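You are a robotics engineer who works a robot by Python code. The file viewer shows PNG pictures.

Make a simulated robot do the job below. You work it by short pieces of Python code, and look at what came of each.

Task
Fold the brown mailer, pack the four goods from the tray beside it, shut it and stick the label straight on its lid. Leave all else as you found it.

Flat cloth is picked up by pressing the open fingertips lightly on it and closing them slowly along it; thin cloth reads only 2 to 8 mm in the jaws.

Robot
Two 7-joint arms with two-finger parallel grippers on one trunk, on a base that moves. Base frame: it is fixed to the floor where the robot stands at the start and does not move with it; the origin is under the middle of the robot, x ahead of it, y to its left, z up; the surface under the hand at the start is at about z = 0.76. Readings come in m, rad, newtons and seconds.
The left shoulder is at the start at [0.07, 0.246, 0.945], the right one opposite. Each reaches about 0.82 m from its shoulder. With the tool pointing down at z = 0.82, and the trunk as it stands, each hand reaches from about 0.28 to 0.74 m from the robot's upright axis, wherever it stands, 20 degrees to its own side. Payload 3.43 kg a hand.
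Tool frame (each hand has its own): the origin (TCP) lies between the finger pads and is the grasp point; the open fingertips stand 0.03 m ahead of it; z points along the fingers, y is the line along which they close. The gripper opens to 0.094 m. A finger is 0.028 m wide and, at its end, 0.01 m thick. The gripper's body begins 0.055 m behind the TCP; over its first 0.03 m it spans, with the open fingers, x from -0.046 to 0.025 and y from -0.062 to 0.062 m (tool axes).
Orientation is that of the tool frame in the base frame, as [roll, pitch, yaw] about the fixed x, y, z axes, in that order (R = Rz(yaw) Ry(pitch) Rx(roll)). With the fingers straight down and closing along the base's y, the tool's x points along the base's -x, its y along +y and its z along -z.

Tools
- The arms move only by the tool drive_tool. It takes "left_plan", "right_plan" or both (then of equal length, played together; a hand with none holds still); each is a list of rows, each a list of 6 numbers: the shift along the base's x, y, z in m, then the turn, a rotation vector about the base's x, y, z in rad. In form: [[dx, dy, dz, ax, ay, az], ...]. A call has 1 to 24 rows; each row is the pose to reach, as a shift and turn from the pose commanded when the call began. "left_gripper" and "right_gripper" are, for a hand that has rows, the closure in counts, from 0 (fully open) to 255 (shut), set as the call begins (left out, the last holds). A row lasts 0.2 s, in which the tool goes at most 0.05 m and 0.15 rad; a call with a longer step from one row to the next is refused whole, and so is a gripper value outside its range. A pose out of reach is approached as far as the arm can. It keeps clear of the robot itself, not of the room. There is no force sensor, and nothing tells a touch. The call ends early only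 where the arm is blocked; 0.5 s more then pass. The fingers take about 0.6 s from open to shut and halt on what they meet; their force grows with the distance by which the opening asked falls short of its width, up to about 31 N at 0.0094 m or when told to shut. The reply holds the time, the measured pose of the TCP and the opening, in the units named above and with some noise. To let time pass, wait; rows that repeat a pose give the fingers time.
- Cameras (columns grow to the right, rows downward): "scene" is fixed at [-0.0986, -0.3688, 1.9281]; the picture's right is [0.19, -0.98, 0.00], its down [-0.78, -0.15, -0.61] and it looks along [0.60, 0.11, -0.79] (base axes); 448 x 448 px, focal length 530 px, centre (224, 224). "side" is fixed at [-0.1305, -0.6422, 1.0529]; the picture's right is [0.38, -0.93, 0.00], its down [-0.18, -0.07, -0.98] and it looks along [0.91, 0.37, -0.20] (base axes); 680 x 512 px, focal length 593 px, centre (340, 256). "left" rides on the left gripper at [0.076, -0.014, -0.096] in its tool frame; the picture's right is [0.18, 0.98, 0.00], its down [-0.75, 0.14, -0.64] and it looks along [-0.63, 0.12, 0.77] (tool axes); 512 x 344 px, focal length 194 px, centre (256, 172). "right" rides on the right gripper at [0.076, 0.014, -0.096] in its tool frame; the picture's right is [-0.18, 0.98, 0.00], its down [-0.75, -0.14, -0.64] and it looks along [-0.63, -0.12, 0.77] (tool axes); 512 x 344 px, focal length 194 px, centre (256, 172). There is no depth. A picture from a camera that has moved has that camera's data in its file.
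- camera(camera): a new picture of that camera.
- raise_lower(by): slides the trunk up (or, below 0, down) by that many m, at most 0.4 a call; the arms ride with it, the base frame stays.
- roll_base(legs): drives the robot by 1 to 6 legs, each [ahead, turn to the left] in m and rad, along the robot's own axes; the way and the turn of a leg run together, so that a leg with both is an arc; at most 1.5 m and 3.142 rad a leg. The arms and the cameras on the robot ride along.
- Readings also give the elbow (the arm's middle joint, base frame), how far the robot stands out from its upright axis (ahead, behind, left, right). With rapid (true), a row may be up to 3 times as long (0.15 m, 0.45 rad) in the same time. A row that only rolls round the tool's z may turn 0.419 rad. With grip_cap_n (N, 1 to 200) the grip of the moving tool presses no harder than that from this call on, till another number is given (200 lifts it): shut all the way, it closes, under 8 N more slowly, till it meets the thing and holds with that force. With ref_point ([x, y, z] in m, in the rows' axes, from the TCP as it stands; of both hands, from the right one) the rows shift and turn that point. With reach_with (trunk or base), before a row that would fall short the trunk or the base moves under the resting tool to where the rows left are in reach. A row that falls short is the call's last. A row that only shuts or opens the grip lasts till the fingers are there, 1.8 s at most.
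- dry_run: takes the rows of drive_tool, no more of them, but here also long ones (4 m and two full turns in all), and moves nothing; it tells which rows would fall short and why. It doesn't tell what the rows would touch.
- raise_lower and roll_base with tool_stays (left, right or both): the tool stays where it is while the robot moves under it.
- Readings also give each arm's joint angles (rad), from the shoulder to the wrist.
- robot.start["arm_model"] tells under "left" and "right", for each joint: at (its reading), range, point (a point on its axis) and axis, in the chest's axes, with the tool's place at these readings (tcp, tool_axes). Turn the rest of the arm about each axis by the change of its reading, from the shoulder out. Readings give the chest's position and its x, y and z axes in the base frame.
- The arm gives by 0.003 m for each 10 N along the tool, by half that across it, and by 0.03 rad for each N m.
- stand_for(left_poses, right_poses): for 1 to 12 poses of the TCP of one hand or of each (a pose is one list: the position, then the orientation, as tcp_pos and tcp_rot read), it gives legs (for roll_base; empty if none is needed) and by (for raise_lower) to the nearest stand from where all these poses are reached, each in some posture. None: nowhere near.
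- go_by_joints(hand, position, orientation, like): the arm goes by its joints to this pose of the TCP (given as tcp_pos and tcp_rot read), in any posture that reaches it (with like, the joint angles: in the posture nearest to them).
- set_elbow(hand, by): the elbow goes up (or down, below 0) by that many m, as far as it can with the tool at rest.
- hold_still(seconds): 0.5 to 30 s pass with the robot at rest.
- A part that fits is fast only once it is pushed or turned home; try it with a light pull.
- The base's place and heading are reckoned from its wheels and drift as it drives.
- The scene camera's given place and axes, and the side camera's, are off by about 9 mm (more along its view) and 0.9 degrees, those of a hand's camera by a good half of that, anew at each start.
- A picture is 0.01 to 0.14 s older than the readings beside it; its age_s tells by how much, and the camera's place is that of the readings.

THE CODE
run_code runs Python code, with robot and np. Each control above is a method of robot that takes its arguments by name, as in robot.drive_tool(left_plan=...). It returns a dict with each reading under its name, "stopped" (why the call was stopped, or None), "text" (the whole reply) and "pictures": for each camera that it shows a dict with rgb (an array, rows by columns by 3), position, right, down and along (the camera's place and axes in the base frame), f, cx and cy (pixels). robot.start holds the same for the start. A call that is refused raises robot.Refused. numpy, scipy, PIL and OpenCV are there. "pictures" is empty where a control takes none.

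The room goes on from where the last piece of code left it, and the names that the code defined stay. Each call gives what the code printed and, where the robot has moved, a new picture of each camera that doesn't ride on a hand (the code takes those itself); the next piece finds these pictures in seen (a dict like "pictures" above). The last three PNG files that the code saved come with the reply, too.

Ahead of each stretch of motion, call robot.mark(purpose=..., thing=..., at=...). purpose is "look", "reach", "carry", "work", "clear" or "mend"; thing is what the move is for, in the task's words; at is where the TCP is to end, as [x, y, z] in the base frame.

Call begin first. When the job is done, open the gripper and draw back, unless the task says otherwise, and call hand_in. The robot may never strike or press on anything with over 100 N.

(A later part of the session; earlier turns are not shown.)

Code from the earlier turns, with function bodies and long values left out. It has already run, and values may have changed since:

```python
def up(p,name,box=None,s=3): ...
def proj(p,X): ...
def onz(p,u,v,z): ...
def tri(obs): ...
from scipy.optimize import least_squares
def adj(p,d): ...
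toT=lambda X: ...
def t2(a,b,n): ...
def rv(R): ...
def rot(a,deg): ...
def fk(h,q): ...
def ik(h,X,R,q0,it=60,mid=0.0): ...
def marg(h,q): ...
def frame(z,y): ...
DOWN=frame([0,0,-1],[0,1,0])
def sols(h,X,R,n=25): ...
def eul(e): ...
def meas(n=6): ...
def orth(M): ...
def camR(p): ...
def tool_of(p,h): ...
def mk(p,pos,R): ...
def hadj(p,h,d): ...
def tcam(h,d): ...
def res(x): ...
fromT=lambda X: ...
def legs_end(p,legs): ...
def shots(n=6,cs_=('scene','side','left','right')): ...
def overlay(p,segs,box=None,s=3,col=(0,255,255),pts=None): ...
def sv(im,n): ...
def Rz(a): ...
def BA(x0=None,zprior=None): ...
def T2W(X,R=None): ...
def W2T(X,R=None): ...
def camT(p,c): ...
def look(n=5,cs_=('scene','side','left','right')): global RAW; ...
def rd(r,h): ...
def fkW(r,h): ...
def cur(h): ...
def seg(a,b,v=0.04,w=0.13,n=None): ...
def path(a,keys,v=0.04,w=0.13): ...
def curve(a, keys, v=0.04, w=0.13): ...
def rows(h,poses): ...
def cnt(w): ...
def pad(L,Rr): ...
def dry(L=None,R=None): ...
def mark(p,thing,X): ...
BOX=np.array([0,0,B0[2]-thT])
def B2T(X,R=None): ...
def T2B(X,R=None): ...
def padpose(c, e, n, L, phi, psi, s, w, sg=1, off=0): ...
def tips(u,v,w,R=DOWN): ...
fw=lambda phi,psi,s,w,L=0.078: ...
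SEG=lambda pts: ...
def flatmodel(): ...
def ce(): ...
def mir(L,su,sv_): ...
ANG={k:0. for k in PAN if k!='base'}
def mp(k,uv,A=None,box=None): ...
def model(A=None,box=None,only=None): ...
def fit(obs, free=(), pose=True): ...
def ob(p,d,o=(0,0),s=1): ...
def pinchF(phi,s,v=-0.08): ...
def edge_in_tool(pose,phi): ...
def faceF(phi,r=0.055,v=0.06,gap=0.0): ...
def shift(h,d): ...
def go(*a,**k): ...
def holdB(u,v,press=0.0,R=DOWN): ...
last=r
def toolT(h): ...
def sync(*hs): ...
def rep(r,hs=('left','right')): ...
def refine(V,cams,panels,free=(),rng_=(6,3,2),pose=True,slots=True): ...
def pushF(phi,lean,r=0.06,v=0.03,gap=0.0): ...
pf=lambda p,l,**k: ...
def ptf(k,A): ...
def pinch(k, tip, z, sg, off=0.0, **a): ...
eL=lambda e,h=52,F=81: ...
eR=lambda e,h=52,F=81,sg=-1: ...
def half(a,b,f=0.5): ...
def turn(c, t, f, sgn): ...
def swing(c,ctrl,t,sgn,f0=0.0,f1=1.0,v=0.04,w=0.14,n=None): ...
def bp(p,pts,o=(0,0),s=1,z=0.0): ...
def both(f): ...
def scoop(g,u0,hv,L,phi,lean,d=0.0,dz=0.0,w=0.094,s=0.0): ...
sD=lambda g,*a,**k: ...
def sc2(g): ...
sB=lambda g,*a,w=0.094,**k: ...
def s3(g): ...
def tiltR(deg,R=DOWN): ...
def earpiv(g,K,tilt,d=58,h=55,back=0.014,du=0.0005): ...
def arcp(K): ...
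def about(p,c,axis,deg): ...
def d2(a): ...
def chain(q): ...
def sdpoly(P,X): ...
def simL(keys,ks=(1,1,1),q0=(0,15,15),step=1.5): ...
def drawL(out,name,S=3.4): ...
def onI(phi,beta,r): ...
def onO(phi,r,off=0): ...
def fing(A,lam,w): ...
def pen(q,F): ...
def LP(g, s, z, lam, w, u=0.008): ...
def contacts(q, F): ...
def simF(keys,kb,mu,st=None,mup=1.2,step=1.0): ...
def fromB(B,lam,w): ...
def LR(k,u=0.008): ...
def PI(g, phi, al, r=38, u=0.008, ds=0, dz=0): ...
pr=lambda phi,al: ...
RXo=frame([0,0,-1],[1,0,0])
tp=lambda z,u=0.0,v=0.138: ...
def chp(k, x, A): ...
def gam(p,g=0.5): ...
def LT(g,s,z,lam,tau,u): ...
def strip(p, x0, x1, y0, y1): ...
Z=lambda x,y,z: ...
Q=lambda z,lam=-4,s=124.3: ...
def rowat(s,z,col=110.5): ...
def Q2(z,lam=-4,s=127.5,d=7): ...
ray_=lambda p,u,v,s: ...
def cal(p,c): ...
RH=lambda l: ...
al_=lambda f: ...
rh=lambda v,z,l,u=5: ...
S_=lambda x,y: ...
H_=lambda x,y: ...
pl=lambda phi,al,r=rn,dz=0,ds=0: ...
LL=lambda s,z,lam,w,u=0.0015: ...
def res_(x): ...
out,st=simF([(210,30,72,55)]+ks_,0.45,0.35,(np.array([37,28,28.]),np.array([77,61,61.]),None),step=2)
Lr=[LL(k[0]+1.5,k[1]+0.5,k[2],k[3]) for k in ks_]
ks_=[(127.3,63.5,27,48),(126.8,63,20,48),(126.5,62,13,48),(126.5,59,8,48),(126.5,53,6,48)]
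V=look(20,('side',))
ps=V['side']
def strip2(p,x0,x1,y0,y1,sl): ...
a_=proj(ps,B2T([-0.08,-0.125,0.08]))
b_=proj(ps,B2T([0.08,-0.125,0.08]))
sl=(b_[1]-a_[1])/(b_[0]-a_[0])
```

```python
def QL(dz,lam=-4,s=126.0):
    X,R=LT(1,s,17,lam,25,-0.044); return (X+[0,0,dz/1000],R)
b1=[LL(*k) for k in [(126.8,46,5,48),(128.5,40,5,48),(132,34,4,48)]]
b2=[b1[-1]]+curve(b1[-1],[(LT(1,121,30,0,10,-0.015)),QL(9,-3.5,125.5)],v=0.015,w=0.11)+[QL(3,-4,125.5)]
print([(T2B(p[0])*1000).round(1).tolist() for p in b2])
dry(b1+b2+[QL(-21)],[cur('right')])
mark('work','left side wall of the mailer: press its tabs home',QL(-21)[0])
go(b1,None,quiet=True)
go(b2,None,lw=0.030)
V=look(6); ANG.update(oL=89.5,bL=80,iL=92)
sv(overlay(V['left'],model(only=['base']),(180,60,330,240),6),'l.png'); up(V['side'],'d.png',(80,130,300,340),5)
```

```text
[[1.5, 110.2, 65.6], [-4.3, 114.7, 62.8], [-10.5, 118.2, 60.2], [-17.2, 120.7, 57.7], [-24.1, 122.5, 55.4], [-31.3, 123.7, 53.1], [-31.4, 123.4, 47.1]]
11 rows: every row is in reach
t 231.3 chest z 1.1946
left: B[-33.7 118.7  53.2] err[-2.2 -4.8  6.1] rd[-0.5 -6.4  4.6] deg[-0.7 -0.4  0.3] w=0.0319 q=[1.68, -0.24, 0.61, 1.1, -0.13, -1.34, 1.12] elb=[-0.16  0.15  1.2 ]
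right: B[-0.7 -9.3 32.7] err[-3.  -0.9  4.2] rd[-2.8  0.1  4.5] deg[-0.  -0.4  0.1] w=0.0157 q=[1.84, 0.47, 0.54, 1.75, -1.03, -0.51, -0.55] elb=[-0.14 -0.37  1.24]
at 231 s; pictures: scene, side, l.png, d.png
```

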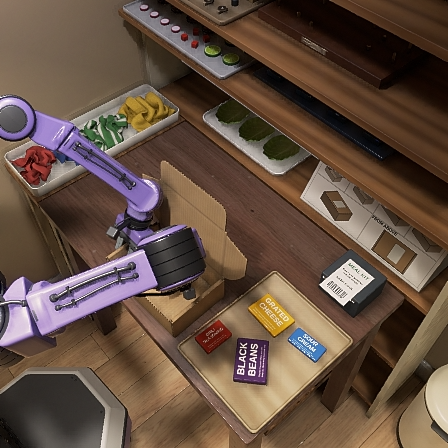

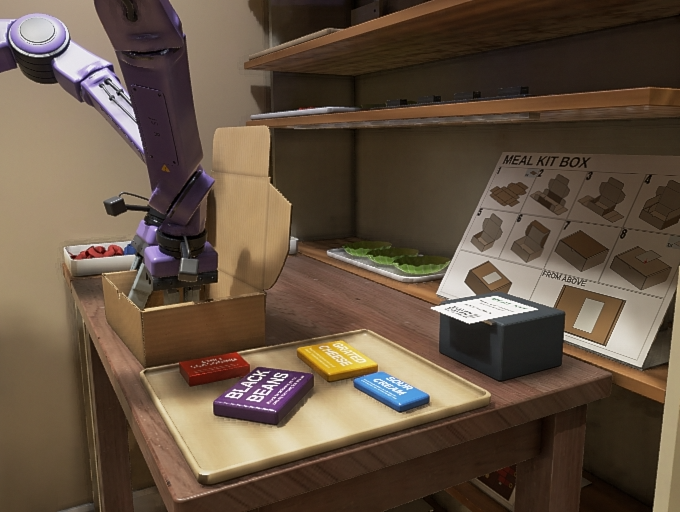

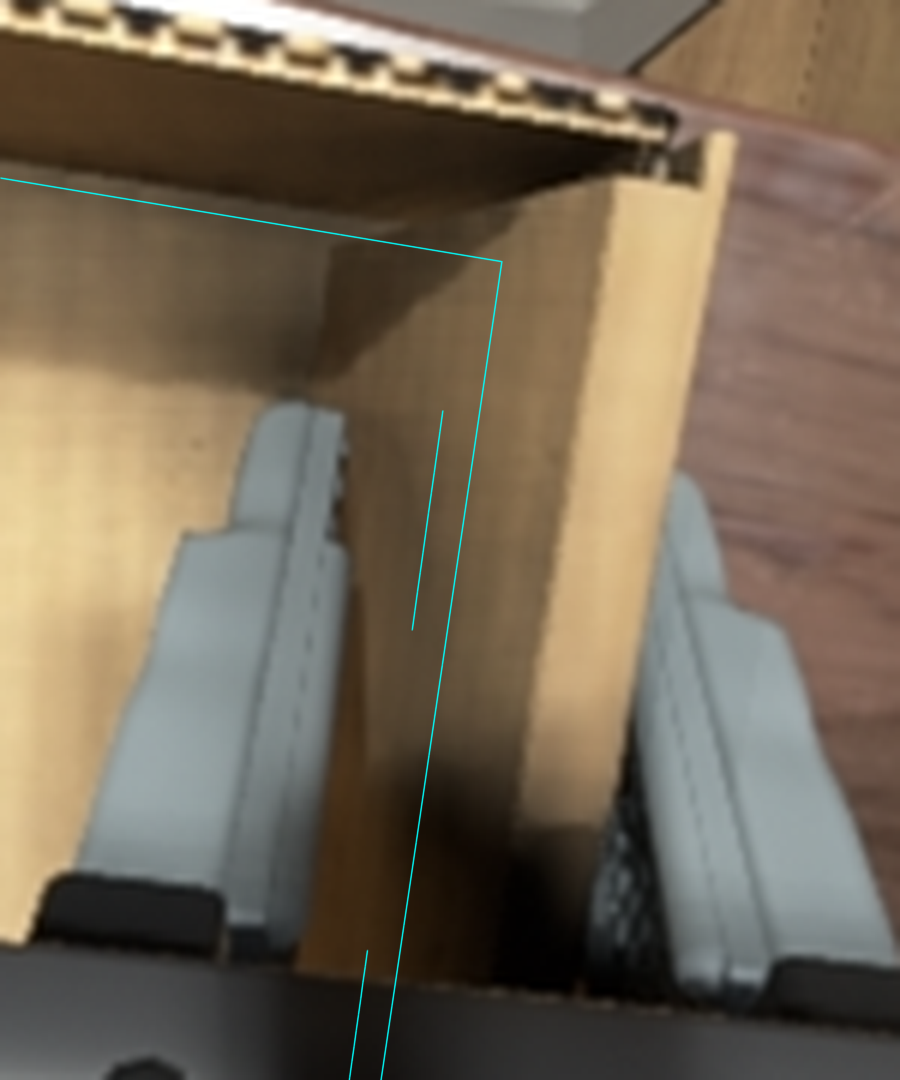

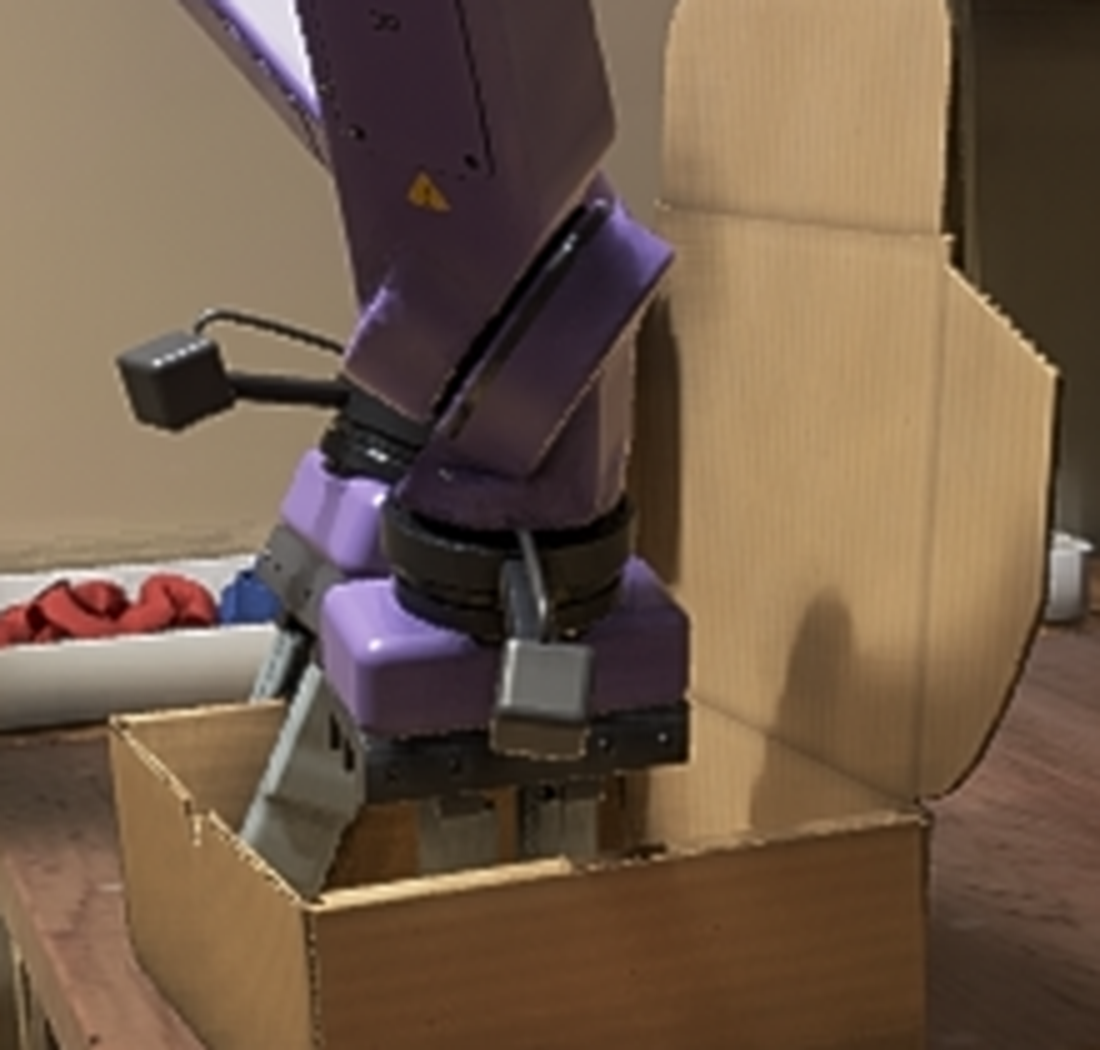

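```python
go([QL(8,-4,123),QL(10.5,-4,122)],None,quiet=True); rep(last,('left',))
go([QL(11,-4,123),QL(12,-4,124.5),QL(12,-4,126),QL(12,-4,126)],None,lw=0)
V=look(6)
sv(overlay(V['left'],model(only=['base']),(180,60,330,240),6),'l.png'); up(V['side'],'d.png',(80,230,200,340),8)
```

```text
left: B[-35.1 118.   54.1] err[-3.6 -2.  -0.5] rd[-2.2 -1.8 -0.7] deg[ 0.  -0.   0.4] w=0.0311 q=[1.69, -0.25, 0.61, 1.1, -0.12, -1.36, 1.14] elb=[-0.16  0.15  1.2 ]
t 233.4 chest z 1.196
left: B[-33.5 121.6  56. ] err[-2.1 -2.4 -0.1] rd[-1.3 -1.1 -1. ] deg[-1.3 -0.1  1.1] w=0.0136 q=[1.7, -0.22, 0.61, 1.13, -0.12, -1.33, 1.12] elb=[-0.16  0.16  1.21]
right: B[ 2.1 -9.6 32.9] err[-0.2 -1.1  4.4] rd[-2.5  0.9  4.6] deg[-0.4 -0.4  0. ] w=0.016 q=[1.84, 0.47, 0.53, 1.75, -1.03, -0.52, -0.54] elb=[-0.14 -0.37  1.24]
at 233 s; pictures: scene, side, l.png, d.png
```

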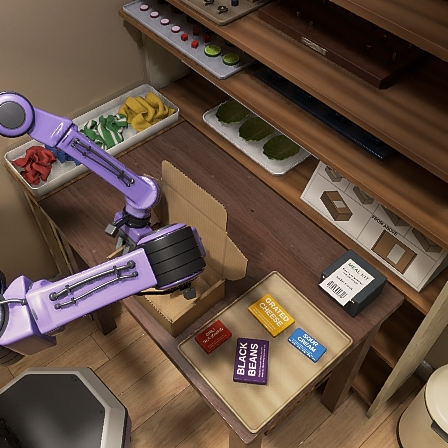

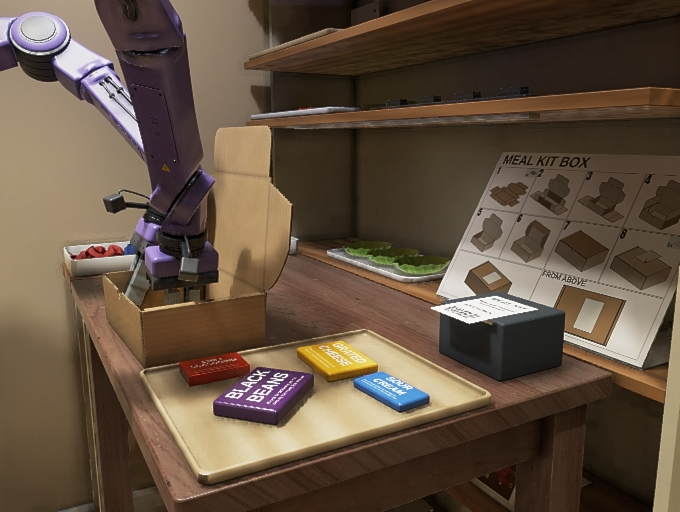

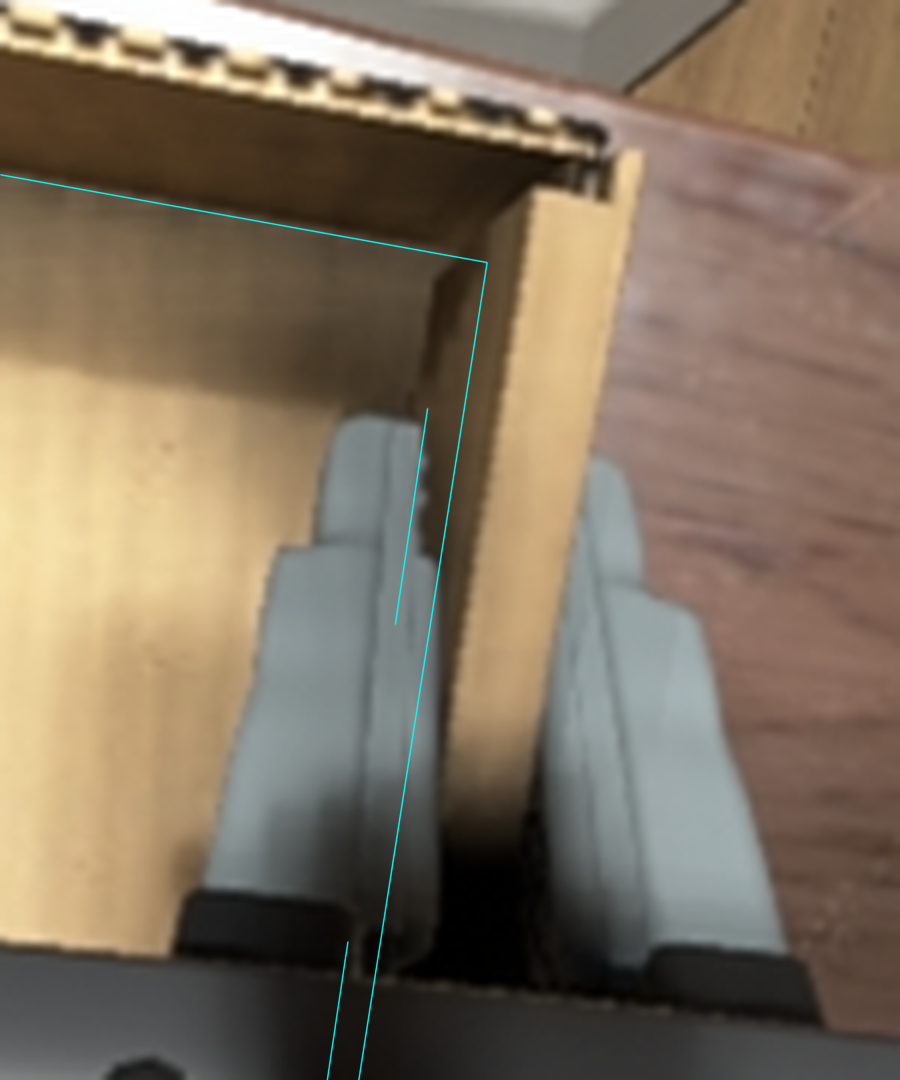

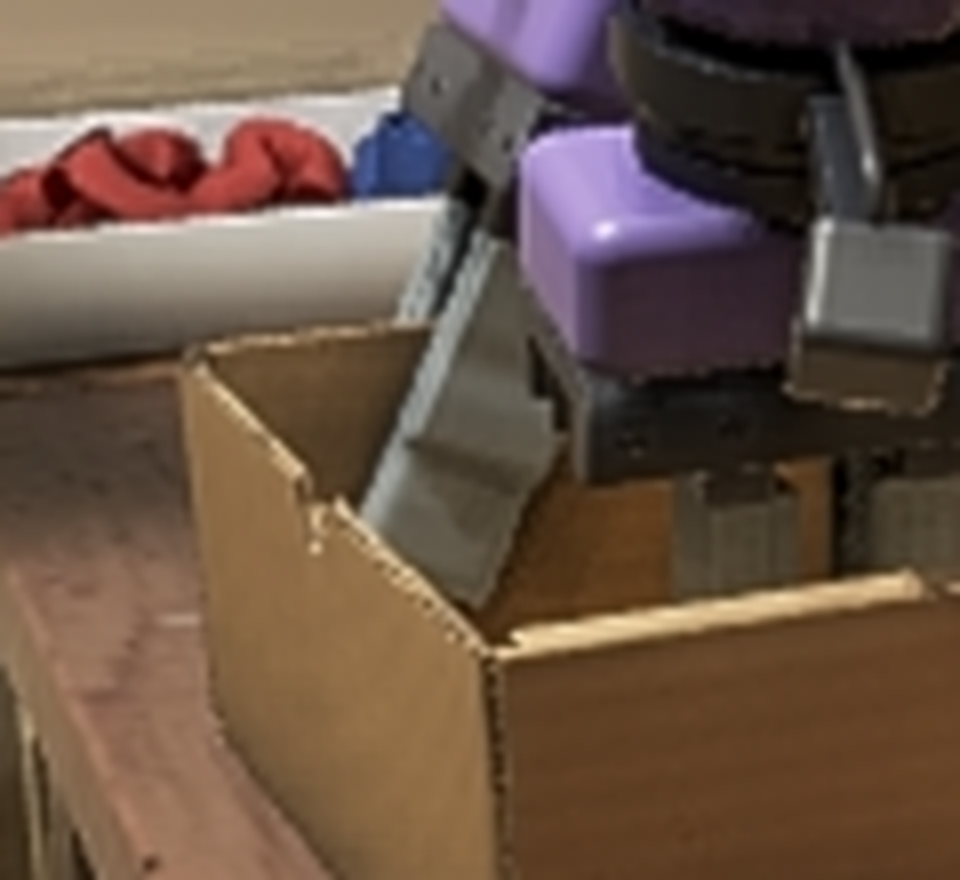

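```python
go([QL(8,-4.2,126),QL(3,-4.2,126),QL(-2,-4.2,126.5),QL(-7,-4.2,127),QL(-11,-4.2,127.5),QL(-14,-4.2,128)],None,lw=0,grip_cap_n=15)
V=look(6)
sv(overlay(V['left'],model(only=['base']),(180,60,330,240),6),'l.png'); up(V['side'],'d.png',(80,230,200,340),8)
```

```text
t 235.2 chest z 1.1956
left: B[-31.9 122.8  41.2] err[-0.4 -3.  11.1] rd[-0.2 -3.8 10.5] deg[-0.8 -2.3  0.8] w=0.0153 q=[1.67, -0.24, 0.58, 1.1, -0.16, -1.28, 1.11] elb=[-0.16  0.15  1.2 ]
right: B[-0.8 -8.5 33.5] err[-3.1 -0.2  5. ] rd[-2.9  0.9  4.7] deg[-0.4 -0.8  0.1] w=0.0155 q=[1.84, 0.47, 0.53, 1.75, -1.04, -0.51, -0.54] elb=[-0.14 -0.37  1.24]
at 235 s; pictures: scene, side, l.png, d.png
```

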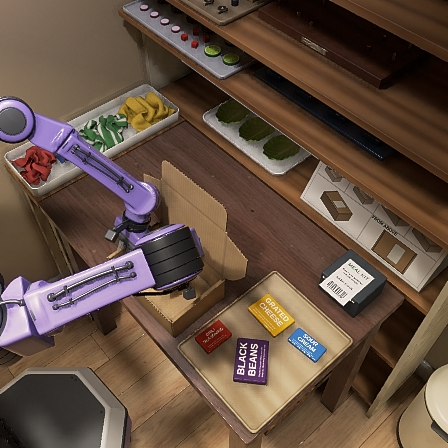

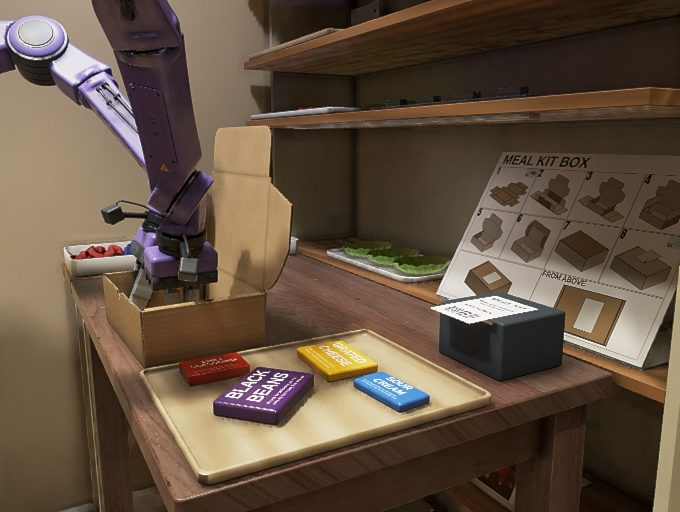

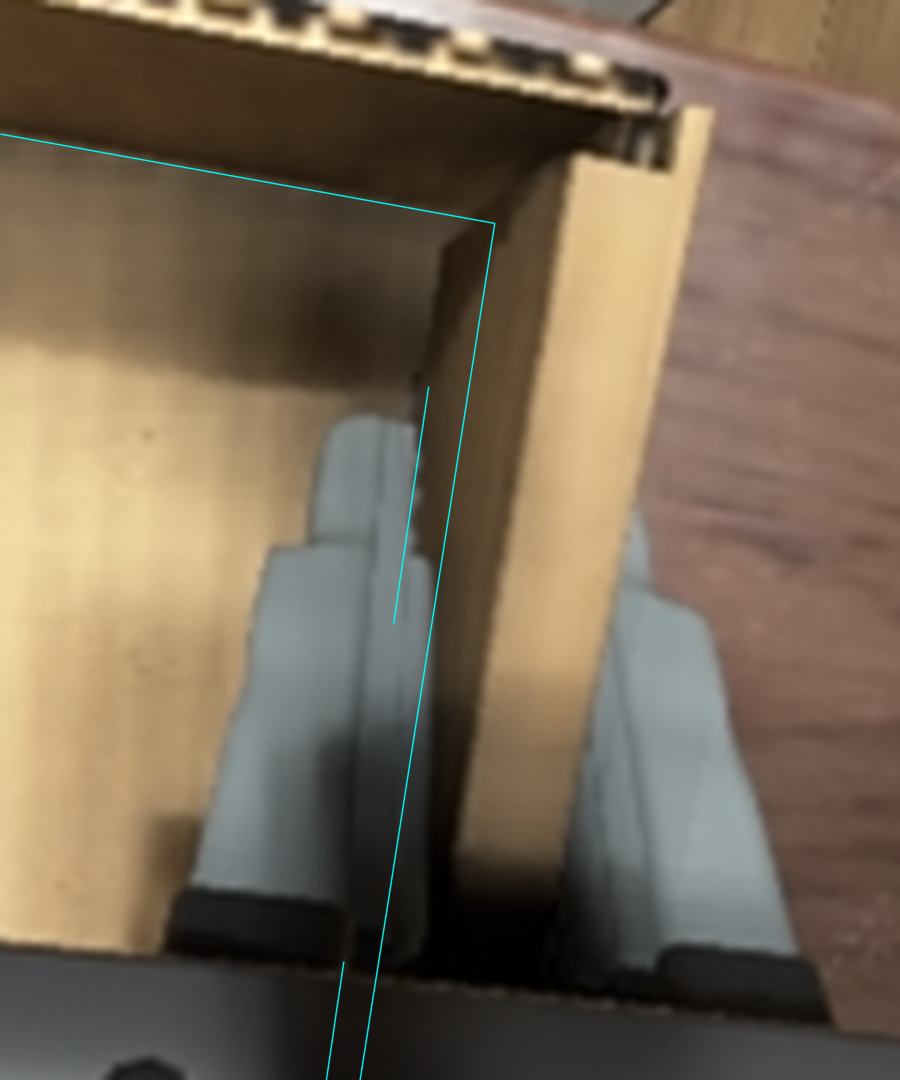

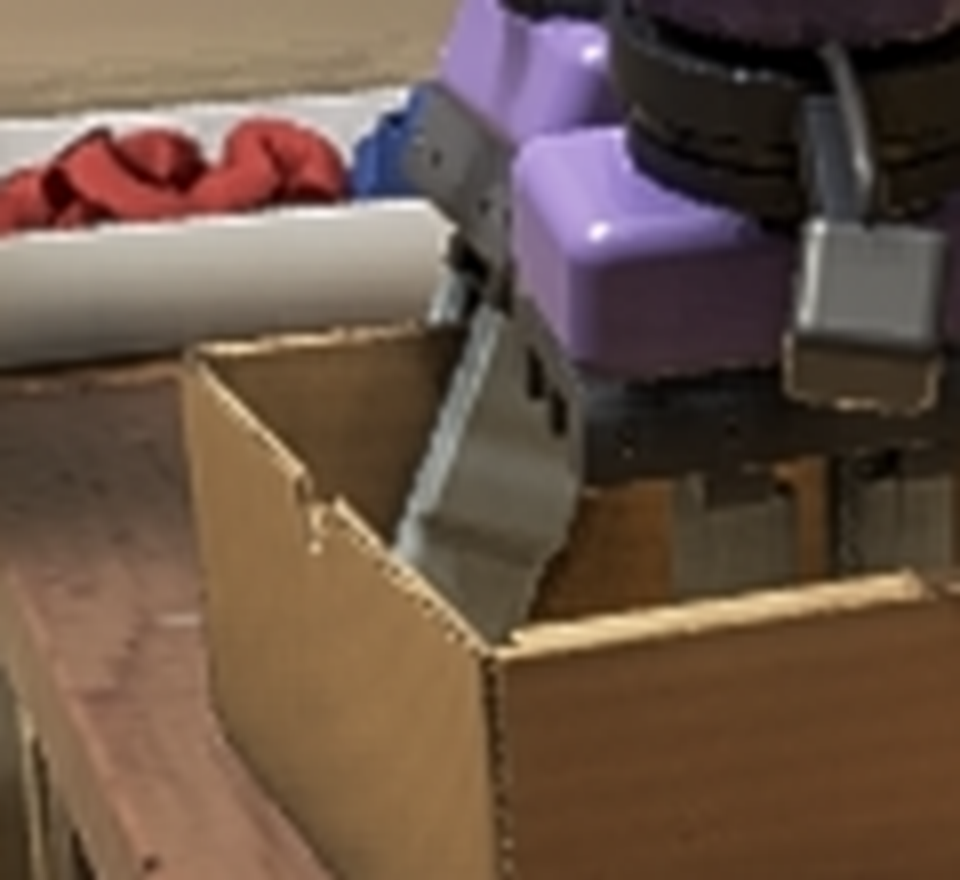

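```python
def topedge(p,x0=110,x1=124):
    g=p['rgb'].astype(float); b=g[...,2]; o=[]
    for x in range(x0,x1):
        col=b[266:280,x]; hi=col[:3].mean(); lo=col[-3:].mean(); o.append(266+((col-lo)/(hi-lo)).clip(0,1).sum())
    return round(np.mean(o),2)
print(topedge(V['side']))
go([QL(-17,-4.2,128.6),QL(-20,-4.2,129.2),QL(-21.5,-4.2,129.5),QL(-21.5,-4.2,129.5)],None)
V=look(6,('side','left')); print(topedge(V['side'])); up(V['left'],'a.png',(180,60,330,240),5)
mark('clear','left side wall of the mailer: let go to check the lock',QL(3)[0])
go([cur('left')]+seg(cur('left'),QL(3,-3,125),n=5),None,lw=0.032,grip_cap_n=200)
V=look(6); print(topedge(V['side']))
sv(overlay(V['left'],model(only=['base']),(180,60,330,240),5),'l.png'); up(V['side'],'d.png',(80,230,200,340),8)
```

```text
271.44
t 236.1 chest z 1.1961
left: B[-31.7 122.2  36.6] err[-0.2 -5.1 14. ] rd[ 0.9 -5.  15.5] deg[-0.9 -3.5  0.7] w=0.0152 q=[1.67, -0.25, 0.57, 1.1, -0.17, -1.25, 1.1] elb=[-0.16  0.15  1.2 ]
right: B[-1.  -8.6 33.6] err[-3.3 -0.2  5.1] rd[-2.1 -0.1  3.9] deg[-0.3 -0.9  0.1] w=0.0149 q=[1.84, 0.47, 0.53, 1.74, -1.04, -0.51, -0.54] elb=[-0.14 -0.37  1.24]
271.63
t 239.3 chest z 1.1971
left: B[-34.5 122.6  47.6] err[-3.1 -0.9  0.5] rd[-2.7  0.4  0.5] deg[ 0.3 -0.3  0.1] w=0.0321 q=[1.67, -0.22, 0.61, 1.1, -0.15, -1.34, 1.13] elb=[-0.16  0.16  1.2 ]
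right: B[ 0.9 -8.1 33. ] err[-1.4  0.3  4.5] rd[-1.8  0.   3.8] deg[-0.4 -0.3  0. ] w=0.0149 q=[1.84, 0.47, 0.53, 1.75, -1.04, -0.51, -0.54] elb=[-0.15 -0.37  1.24]
271.82
at 239 s; pictures: scene, side, a.png, l.png, d.png
```

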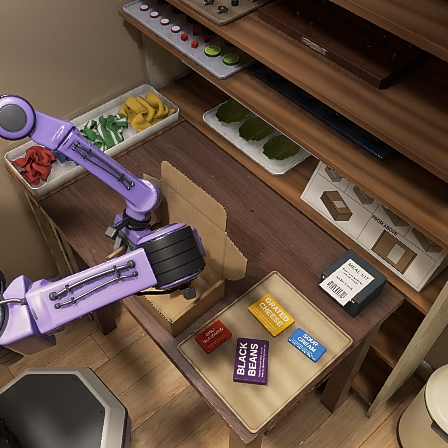

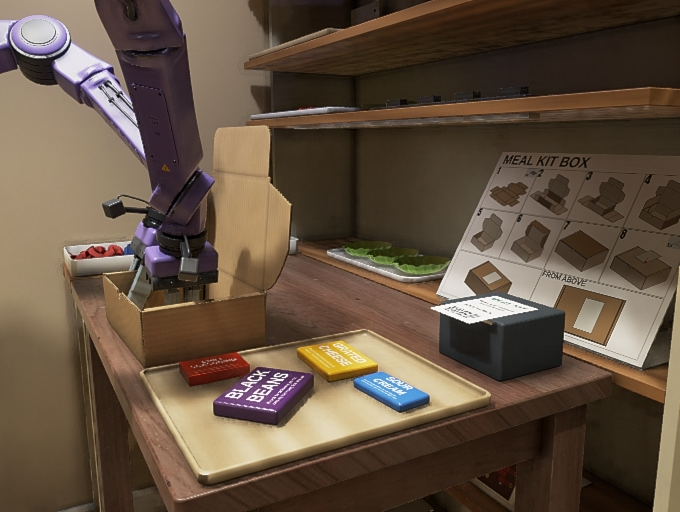

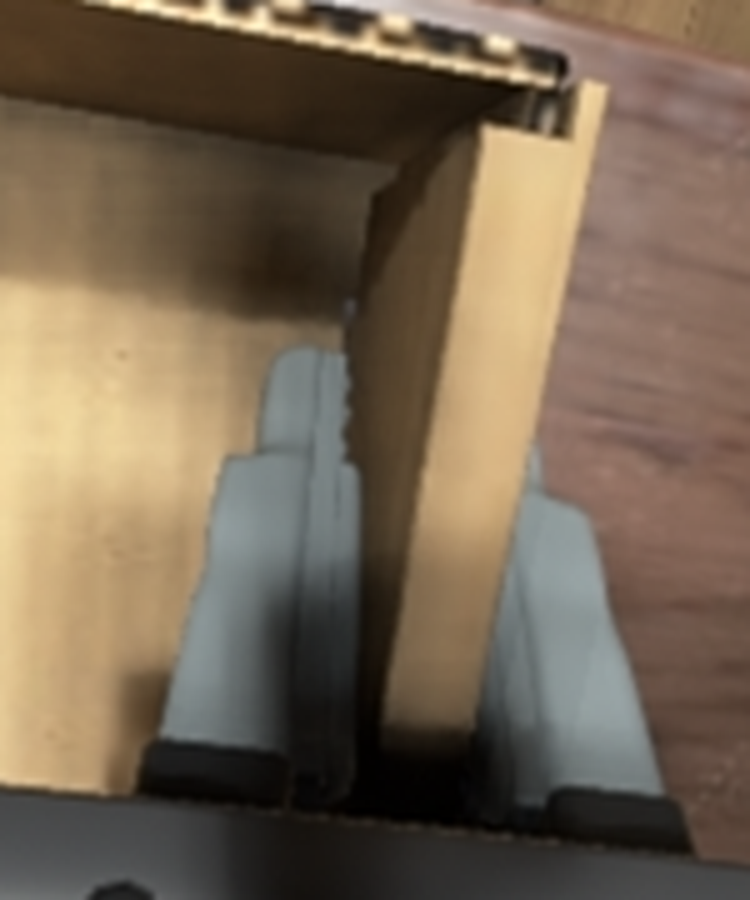

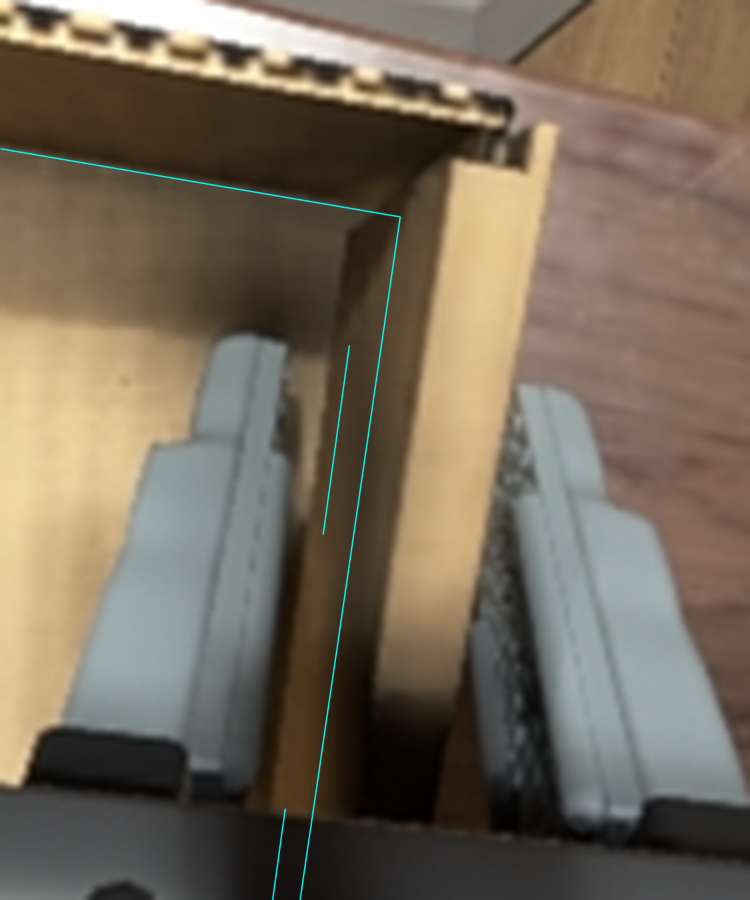

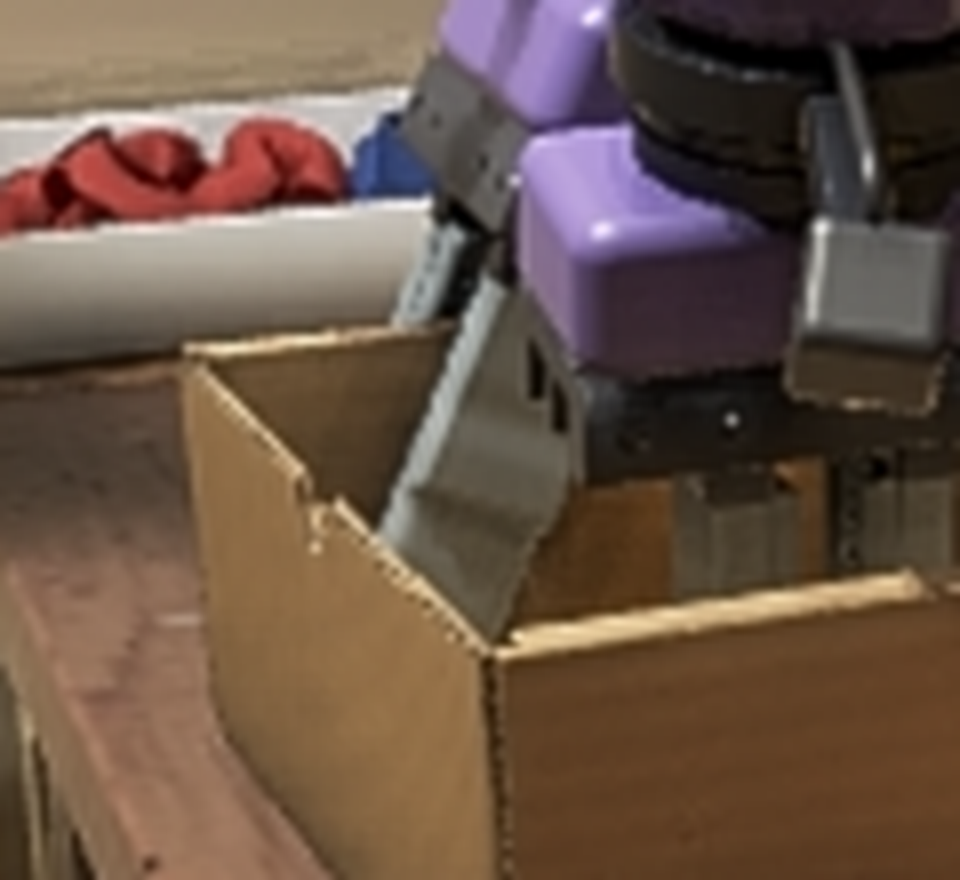

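```python
ANG.update(oL=90,bL=90,iL=90,eFL=90,eKL=90)
V=look(20,('scene','side'))
up(V['scene'],'s.png',(185,285,335,395),8)
up(V['side'],'d.png',(170,330,440,435),5.5)
```

```text
at 239 s; pictures: s.png, d.png
```

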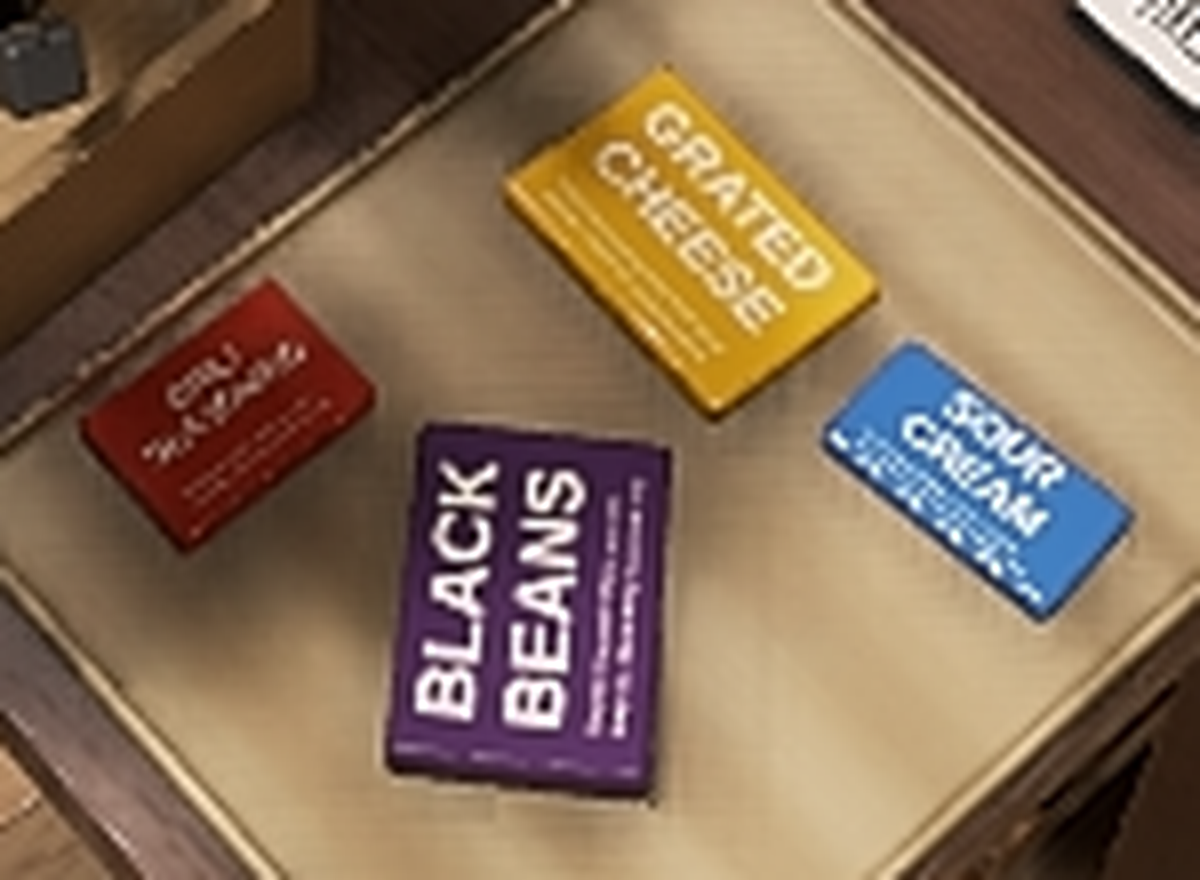

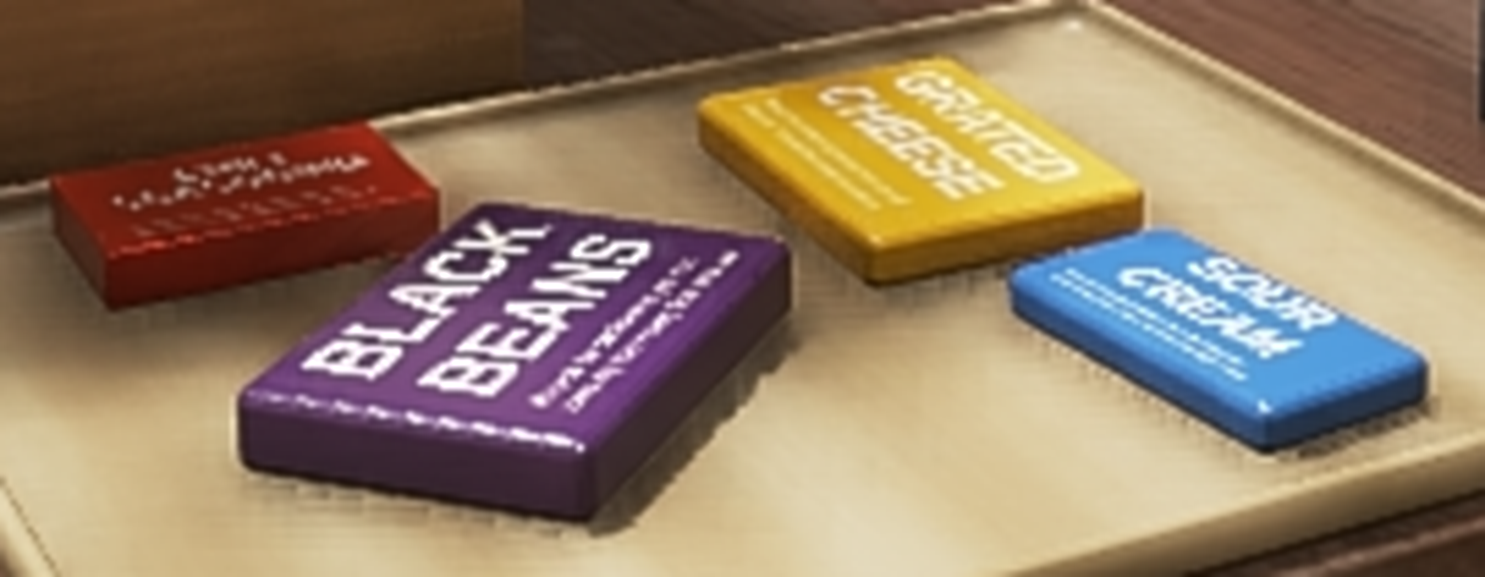

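```python
sc_=lambda x,y:np.array([185+x/8-0.44,285+y/8-0.44]); sd_=lambda x,y:np.array([170+x/5.5-0.41,330+y/5.5-0.41])
GO={'chili':dict(sc=[(82,422),(270,277),(377,390),(186,540)],sd=[(50,178),(368,120),(440,190),(103,255)],bot=[(3,(108,310)),(2,(440,243)),(0,(55,232))]),
'beans':dict(sc=[(421,422),(674,444),(652,785),(385,758)],sd=[(474,201),(797,238),(597,458),(233,400)],bot=[(2,(597,524)),(3,(237,470)),(1,(797,298))]),
'cheese':dict(sc=[(500,180),(665,63),(886,287),(712,410)],sd=[(695,100),(953,53),(1150,192),(872,250)],bot=[(3,(874,292)),(0,(698,142))]),
'cream':dict(sc=[(818,432),(910,337),(1140,510),(1044,612)],sd=[(1006,270),(1168,224),(1434,360),(1264,413)],bot=[(3,(1265,457)),(0,(1009,310)),(2,(1434,400))])}
GD={}
def gcorn(x,z): return np.array([np.r_[x[:2]+Rz(x[2])[:2,:2]@[i*x[3]/2,j*x[4]/2],z] for i,j in ((-1,1),(1,1),(1,-1),(-1,-1))])
for n_,o in GO.items():
    P_=np.array([onz(V['scene'],*sc_(*q_),0.778) for q_ in o['sc']]); d_=P_[1]-P_[0]
    def res_(x):
        T_=gcorn(x,x[5]); B_=gcorn(x,x[6])
        return np.concatenate([(proj(V['scene'],T_)-[sc_(*q_) for q_ in o['sc']]).ravel(),(proj(V['side'],T_)-[sd_(*q_) for q_ in o['sd']]).ravel()]+[proj(V['side'],B_[i])-sd_(*q_) for i,q_ in o['bot']])
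    s_=least_squares(res_,np.r_[P_.mean(0)[:2],np.arctan2(d_[1],d_[0]),np.linalg.norm(d_),np.linalg.norm(P_[2]-P_[1]),0.778,0.763]); GD[n_]=s_.x
    print(n_,(s_.x[:2]*1000).round(1),'yaw',np.degrees(s_.x[2]).round(1),'size',(s_.x[3:5]*1000).round(1),'top',s_.x[5].round(4),'bot',s_.x[6].round(4),'rms',np.sqrt((s_.fun**2).mean()).round(2))
print(BOX, last['robot x, y, heading'], W2T(np.r_[last['robot x, y, heading'][:2],0]))
```

```text
chili [ -40.8 -341.8] yaw -1.0 size [74.5 49.2] top 0.7779 bot 0.765 rms 0.28
beans [ -14.2 -445.9] yaw -47.0 size [ 74.7 105.3] top 0.7799 bot 0.7663 rms 0.32
cheese [ 104.7 -389.5] yaw -3.2 size [ 68.8 101.1] top 0.7754 bot 0.7648 rms 0.37
cream [ 113.2 -501.2] yaw 5.4 size [43.7 84.2] top 0.7739 bot 0.7649 rms 0.25
[-0.03254217 -0.14964951  0.0384325 ] [0.2922, 0.2828, -0.588] [-0.49939025 -0.03426782  0.        ]
at 239 s; pictures: none, as the robot has not moved
```

```python
V=look(8)
sv(overlay(V['side'],model(only=['base','K','lid','tuck','dL','dR','oR','F']),(90,110,320,380),4),'d.png'); sv(overlay(V['scene'],model(only=['base','K','lid','tuck','dL','dR','oR','F']),(90,150,260,345),5.5),'s.png')
def gp(n_,lean=10,z=0.7675,off=0.0,ax=0):
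    x=GD[n_]; Rb=Rz(x[2]); R=Rb@RH(lean); tip=np.r_[x[:2],z+0.014*np.sin(np.radians(lean))]+Rb@[0,-off,0]; return tip-0.03*R[:,2],R
for n_ in ('cheese','cream','chili','beans'):
    print(n_,end=' '); dry(None,[(cur('right')[0]+[0,0,0.12],cur('right')[1]),gp(n_)])
def FP(g,psi,E,l=100,d=50,K=None):
    K=K or ANG['K']; return pinch('dL' if g>0 else 'dR',(160.5+l,g*(113.5+d)),(-1,0),-g,**{'K':K,'lid':180-K-E,'dL':psi,'dR':psi})
for g in (1,-1): print(FP(g,0,90)[1].round(2),T2B(FP(g,0,90)[0]).round(3))
seq=lambda g:[FP(g,0,97),FP(g,30,92),FP(g,60,90),FP(g,92,88)]+[FP(g,92,E) for E in (75,60,50,45,40)]
upL=(cur('left')[0]+[0,0.02,0.15],RXo*0+cur('left')[1]); upR=(cur('right')[0]+[0,-0.1,0.15],cur('right')[1])
dry([upL]+seq(1),[upR]+seq(-1))
```

```text
cheese 2 rows: every row is in reach
cream 2 rows: every row is in reach
chili 2 rows: every row is in reach
beans 2 rows: every row is in reach
[[-0.04  1.   -0.  ]
 [ 1.    0.04 -0.  ]
 [ 0.   -0.   -1.  ]] [0.087 0.163 0.209]
[[ 0.04 -1.   -0.  ]
 [-1.   -0.04 -0.  ]
 [ 0.    0.   -1.  ]] [ 0.087 -0.163  0.209]
10 rows: every row is in reach
at 239 s; pictures: scene, side, d.png, s.png
```

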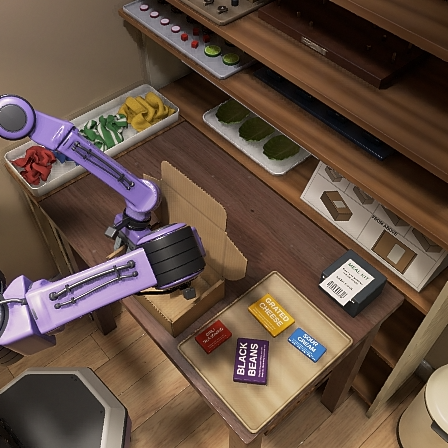

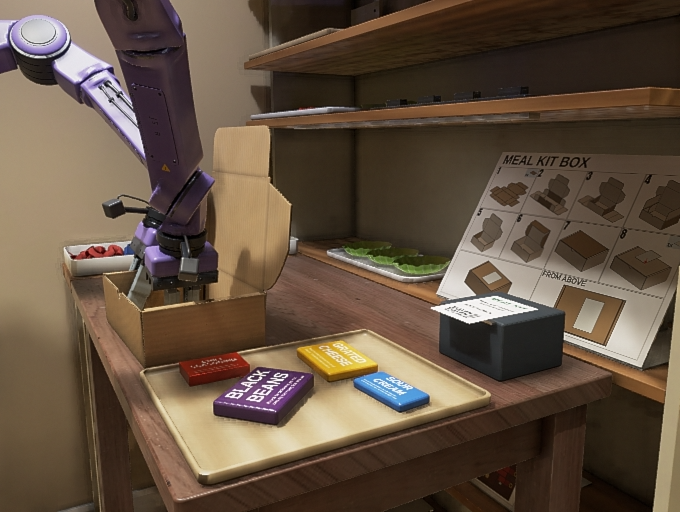

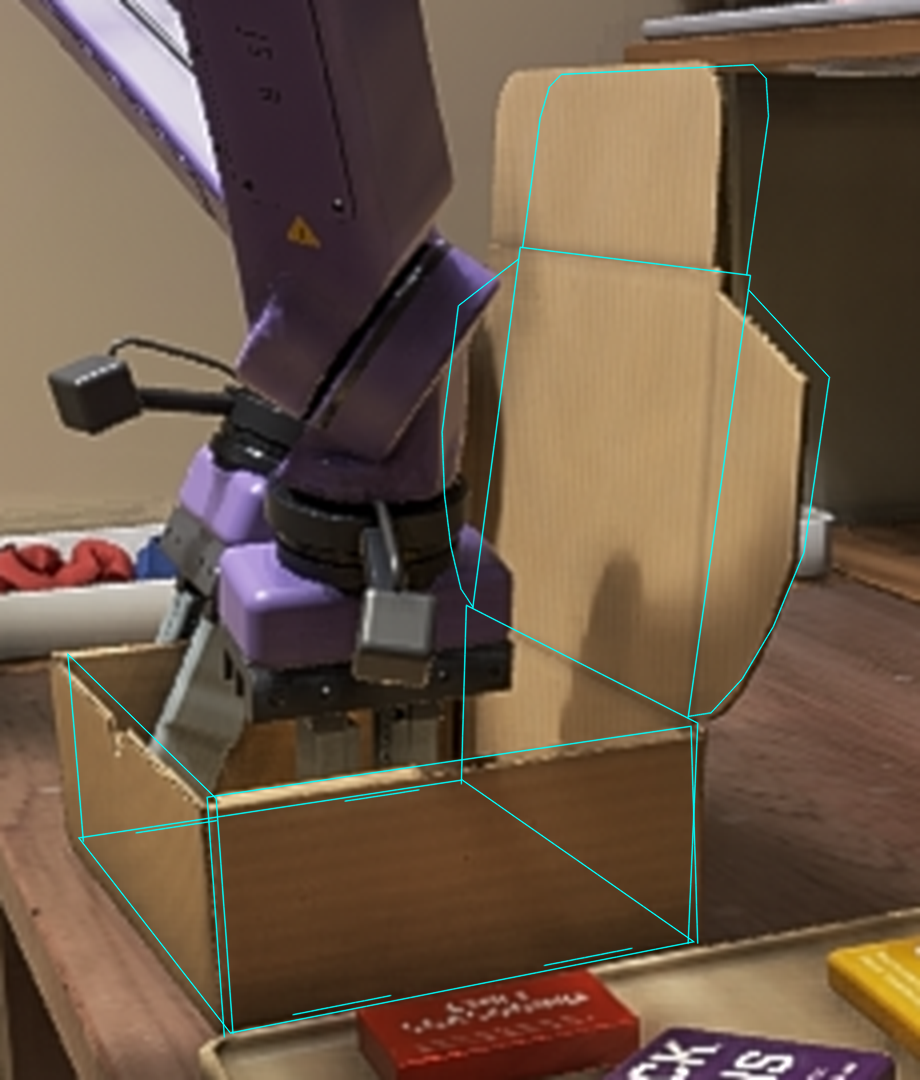

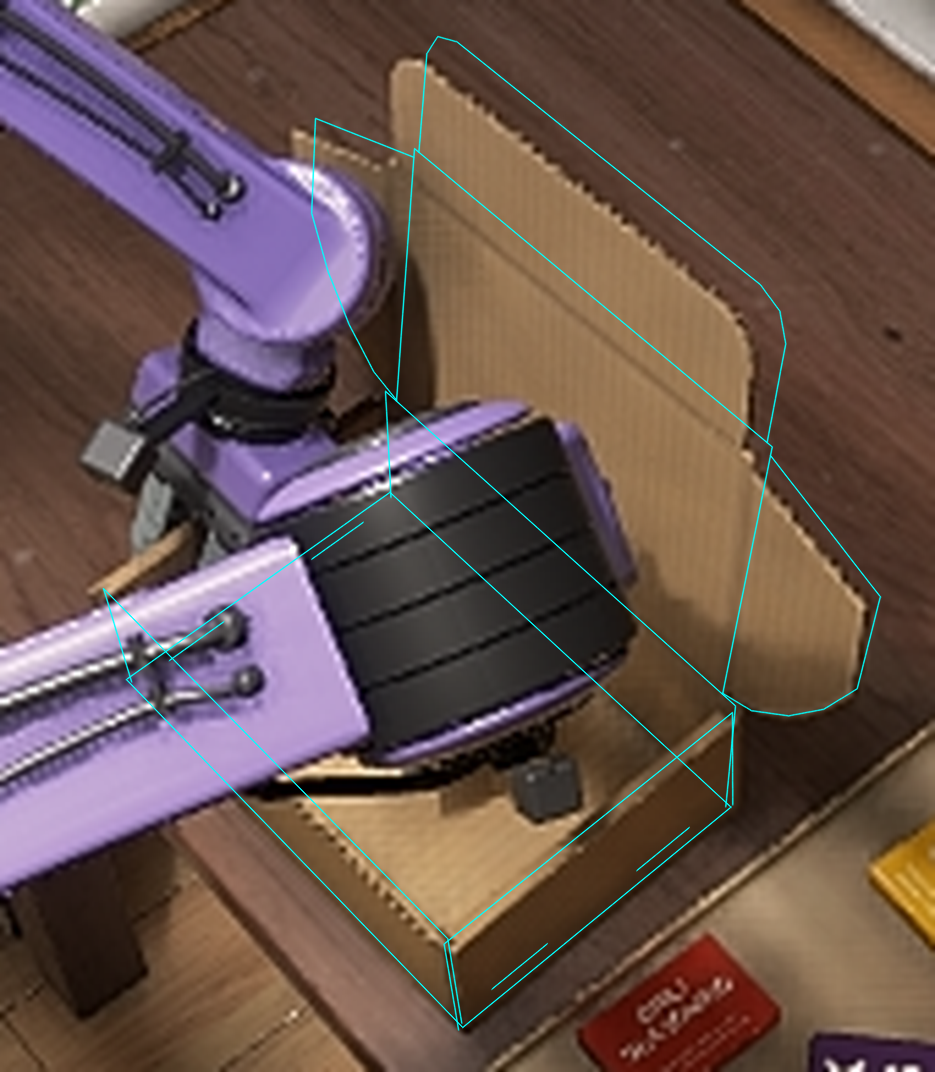

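```python
ANG.update(K=86,lid=-2.8)
cl,cr=cur('left'),cur('right')
Rv=B2T([0,0,0],DOWN)[1]
l1=(B2T([-0.030,0.1235,0.092]),half(cl,(0,Rv),0.55)); l2=(B2T([-0.022,0.124,0.135]),Rv)
lw_=tips(0.02,0.235,0.20,RXo)
L=seg(cl,l1,n=2)+seg(l1,l2,n=2)+curve(l2,[(B2T([-0.015,0.17,0.19]),half(l2,lw_,0.4)),lw_],w=0.145)
g0=gp('cheese'); pre=(g0[0]+[0,0,0.055],g0[1])
r1=(cr[0]+[0,0,0.085],cr[1])
Rr=seg(cr,r1,n=3)+curve(r1,[(r1[0]+[0,-0.01,0.05],r1[1]),(B2T([-0.01,-0.25,0.17]),pre[1]),(B2T([0.02,-0.275,0.14]),pre[1]),(pre[0]+[0,-0.01,0.04],pre[1]),pre],v=0.042)
print([(T2B(p[0])*1000).round().tolist() for p in Rr])
dry(L,Rr)
mark('reach','grated cheese packet',g0[0])
go(L,Rr,rw=0.088)
V=look(5)
GS=lambda:[np.r_[gcorn(x,x[5]),gcorn(x,x[5])[:1]] for x in GD.values()]
sv(overlay(V['right'],GS(),None,2.2),'r.png'); sv(overlay(V['left'],model(),None,2.2),'l.png')
```

```text
[[2.0, -8.0, 57.0], [2.0, -8.0, 85.0], [2.0, -8.0, 113.0], [1.0, -39.0, 137.0], [1.0, -77.0, 147.0], [3.0, -117.0, 152.0], [8.0, -156.0, 154.0], [18.0, -195.0, 152.0], [36.0, -229.0, 147.0], [67.0, -252.0, 136.0], [103.0, -258.0, 120.0], [127.0, -250.0, 92.0]]
15 rows: every row is in reach
t 243.4 chest z 1.1952
left: B[ 16.8 234.7 229.2] err[-3.1 -0.5 -0.8] rd[-2.8 -1.4  1. ] deg[-0.2 -0.1  0.3] w=0.0321 q=[2.16, 0.4, 0.86, 1.78, -0.73, -1.25, -0.19] elb=[-0.21  0.33  1.33]
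right: B[ 125.1 -250.6   87.5] err[-2.3 -0.6 -4.9] rd[-3.2 -1.4 -3.6] deg[-0.2 -0.2  0. ] w=0.0882 q=[1.79, 0.76, 0.61, 1.13, -0.5, -1.08, -1.19] elb=[-0.18 -0.45  1.22]
at 243 s; pictures: scene, side, r.png, l.png
```

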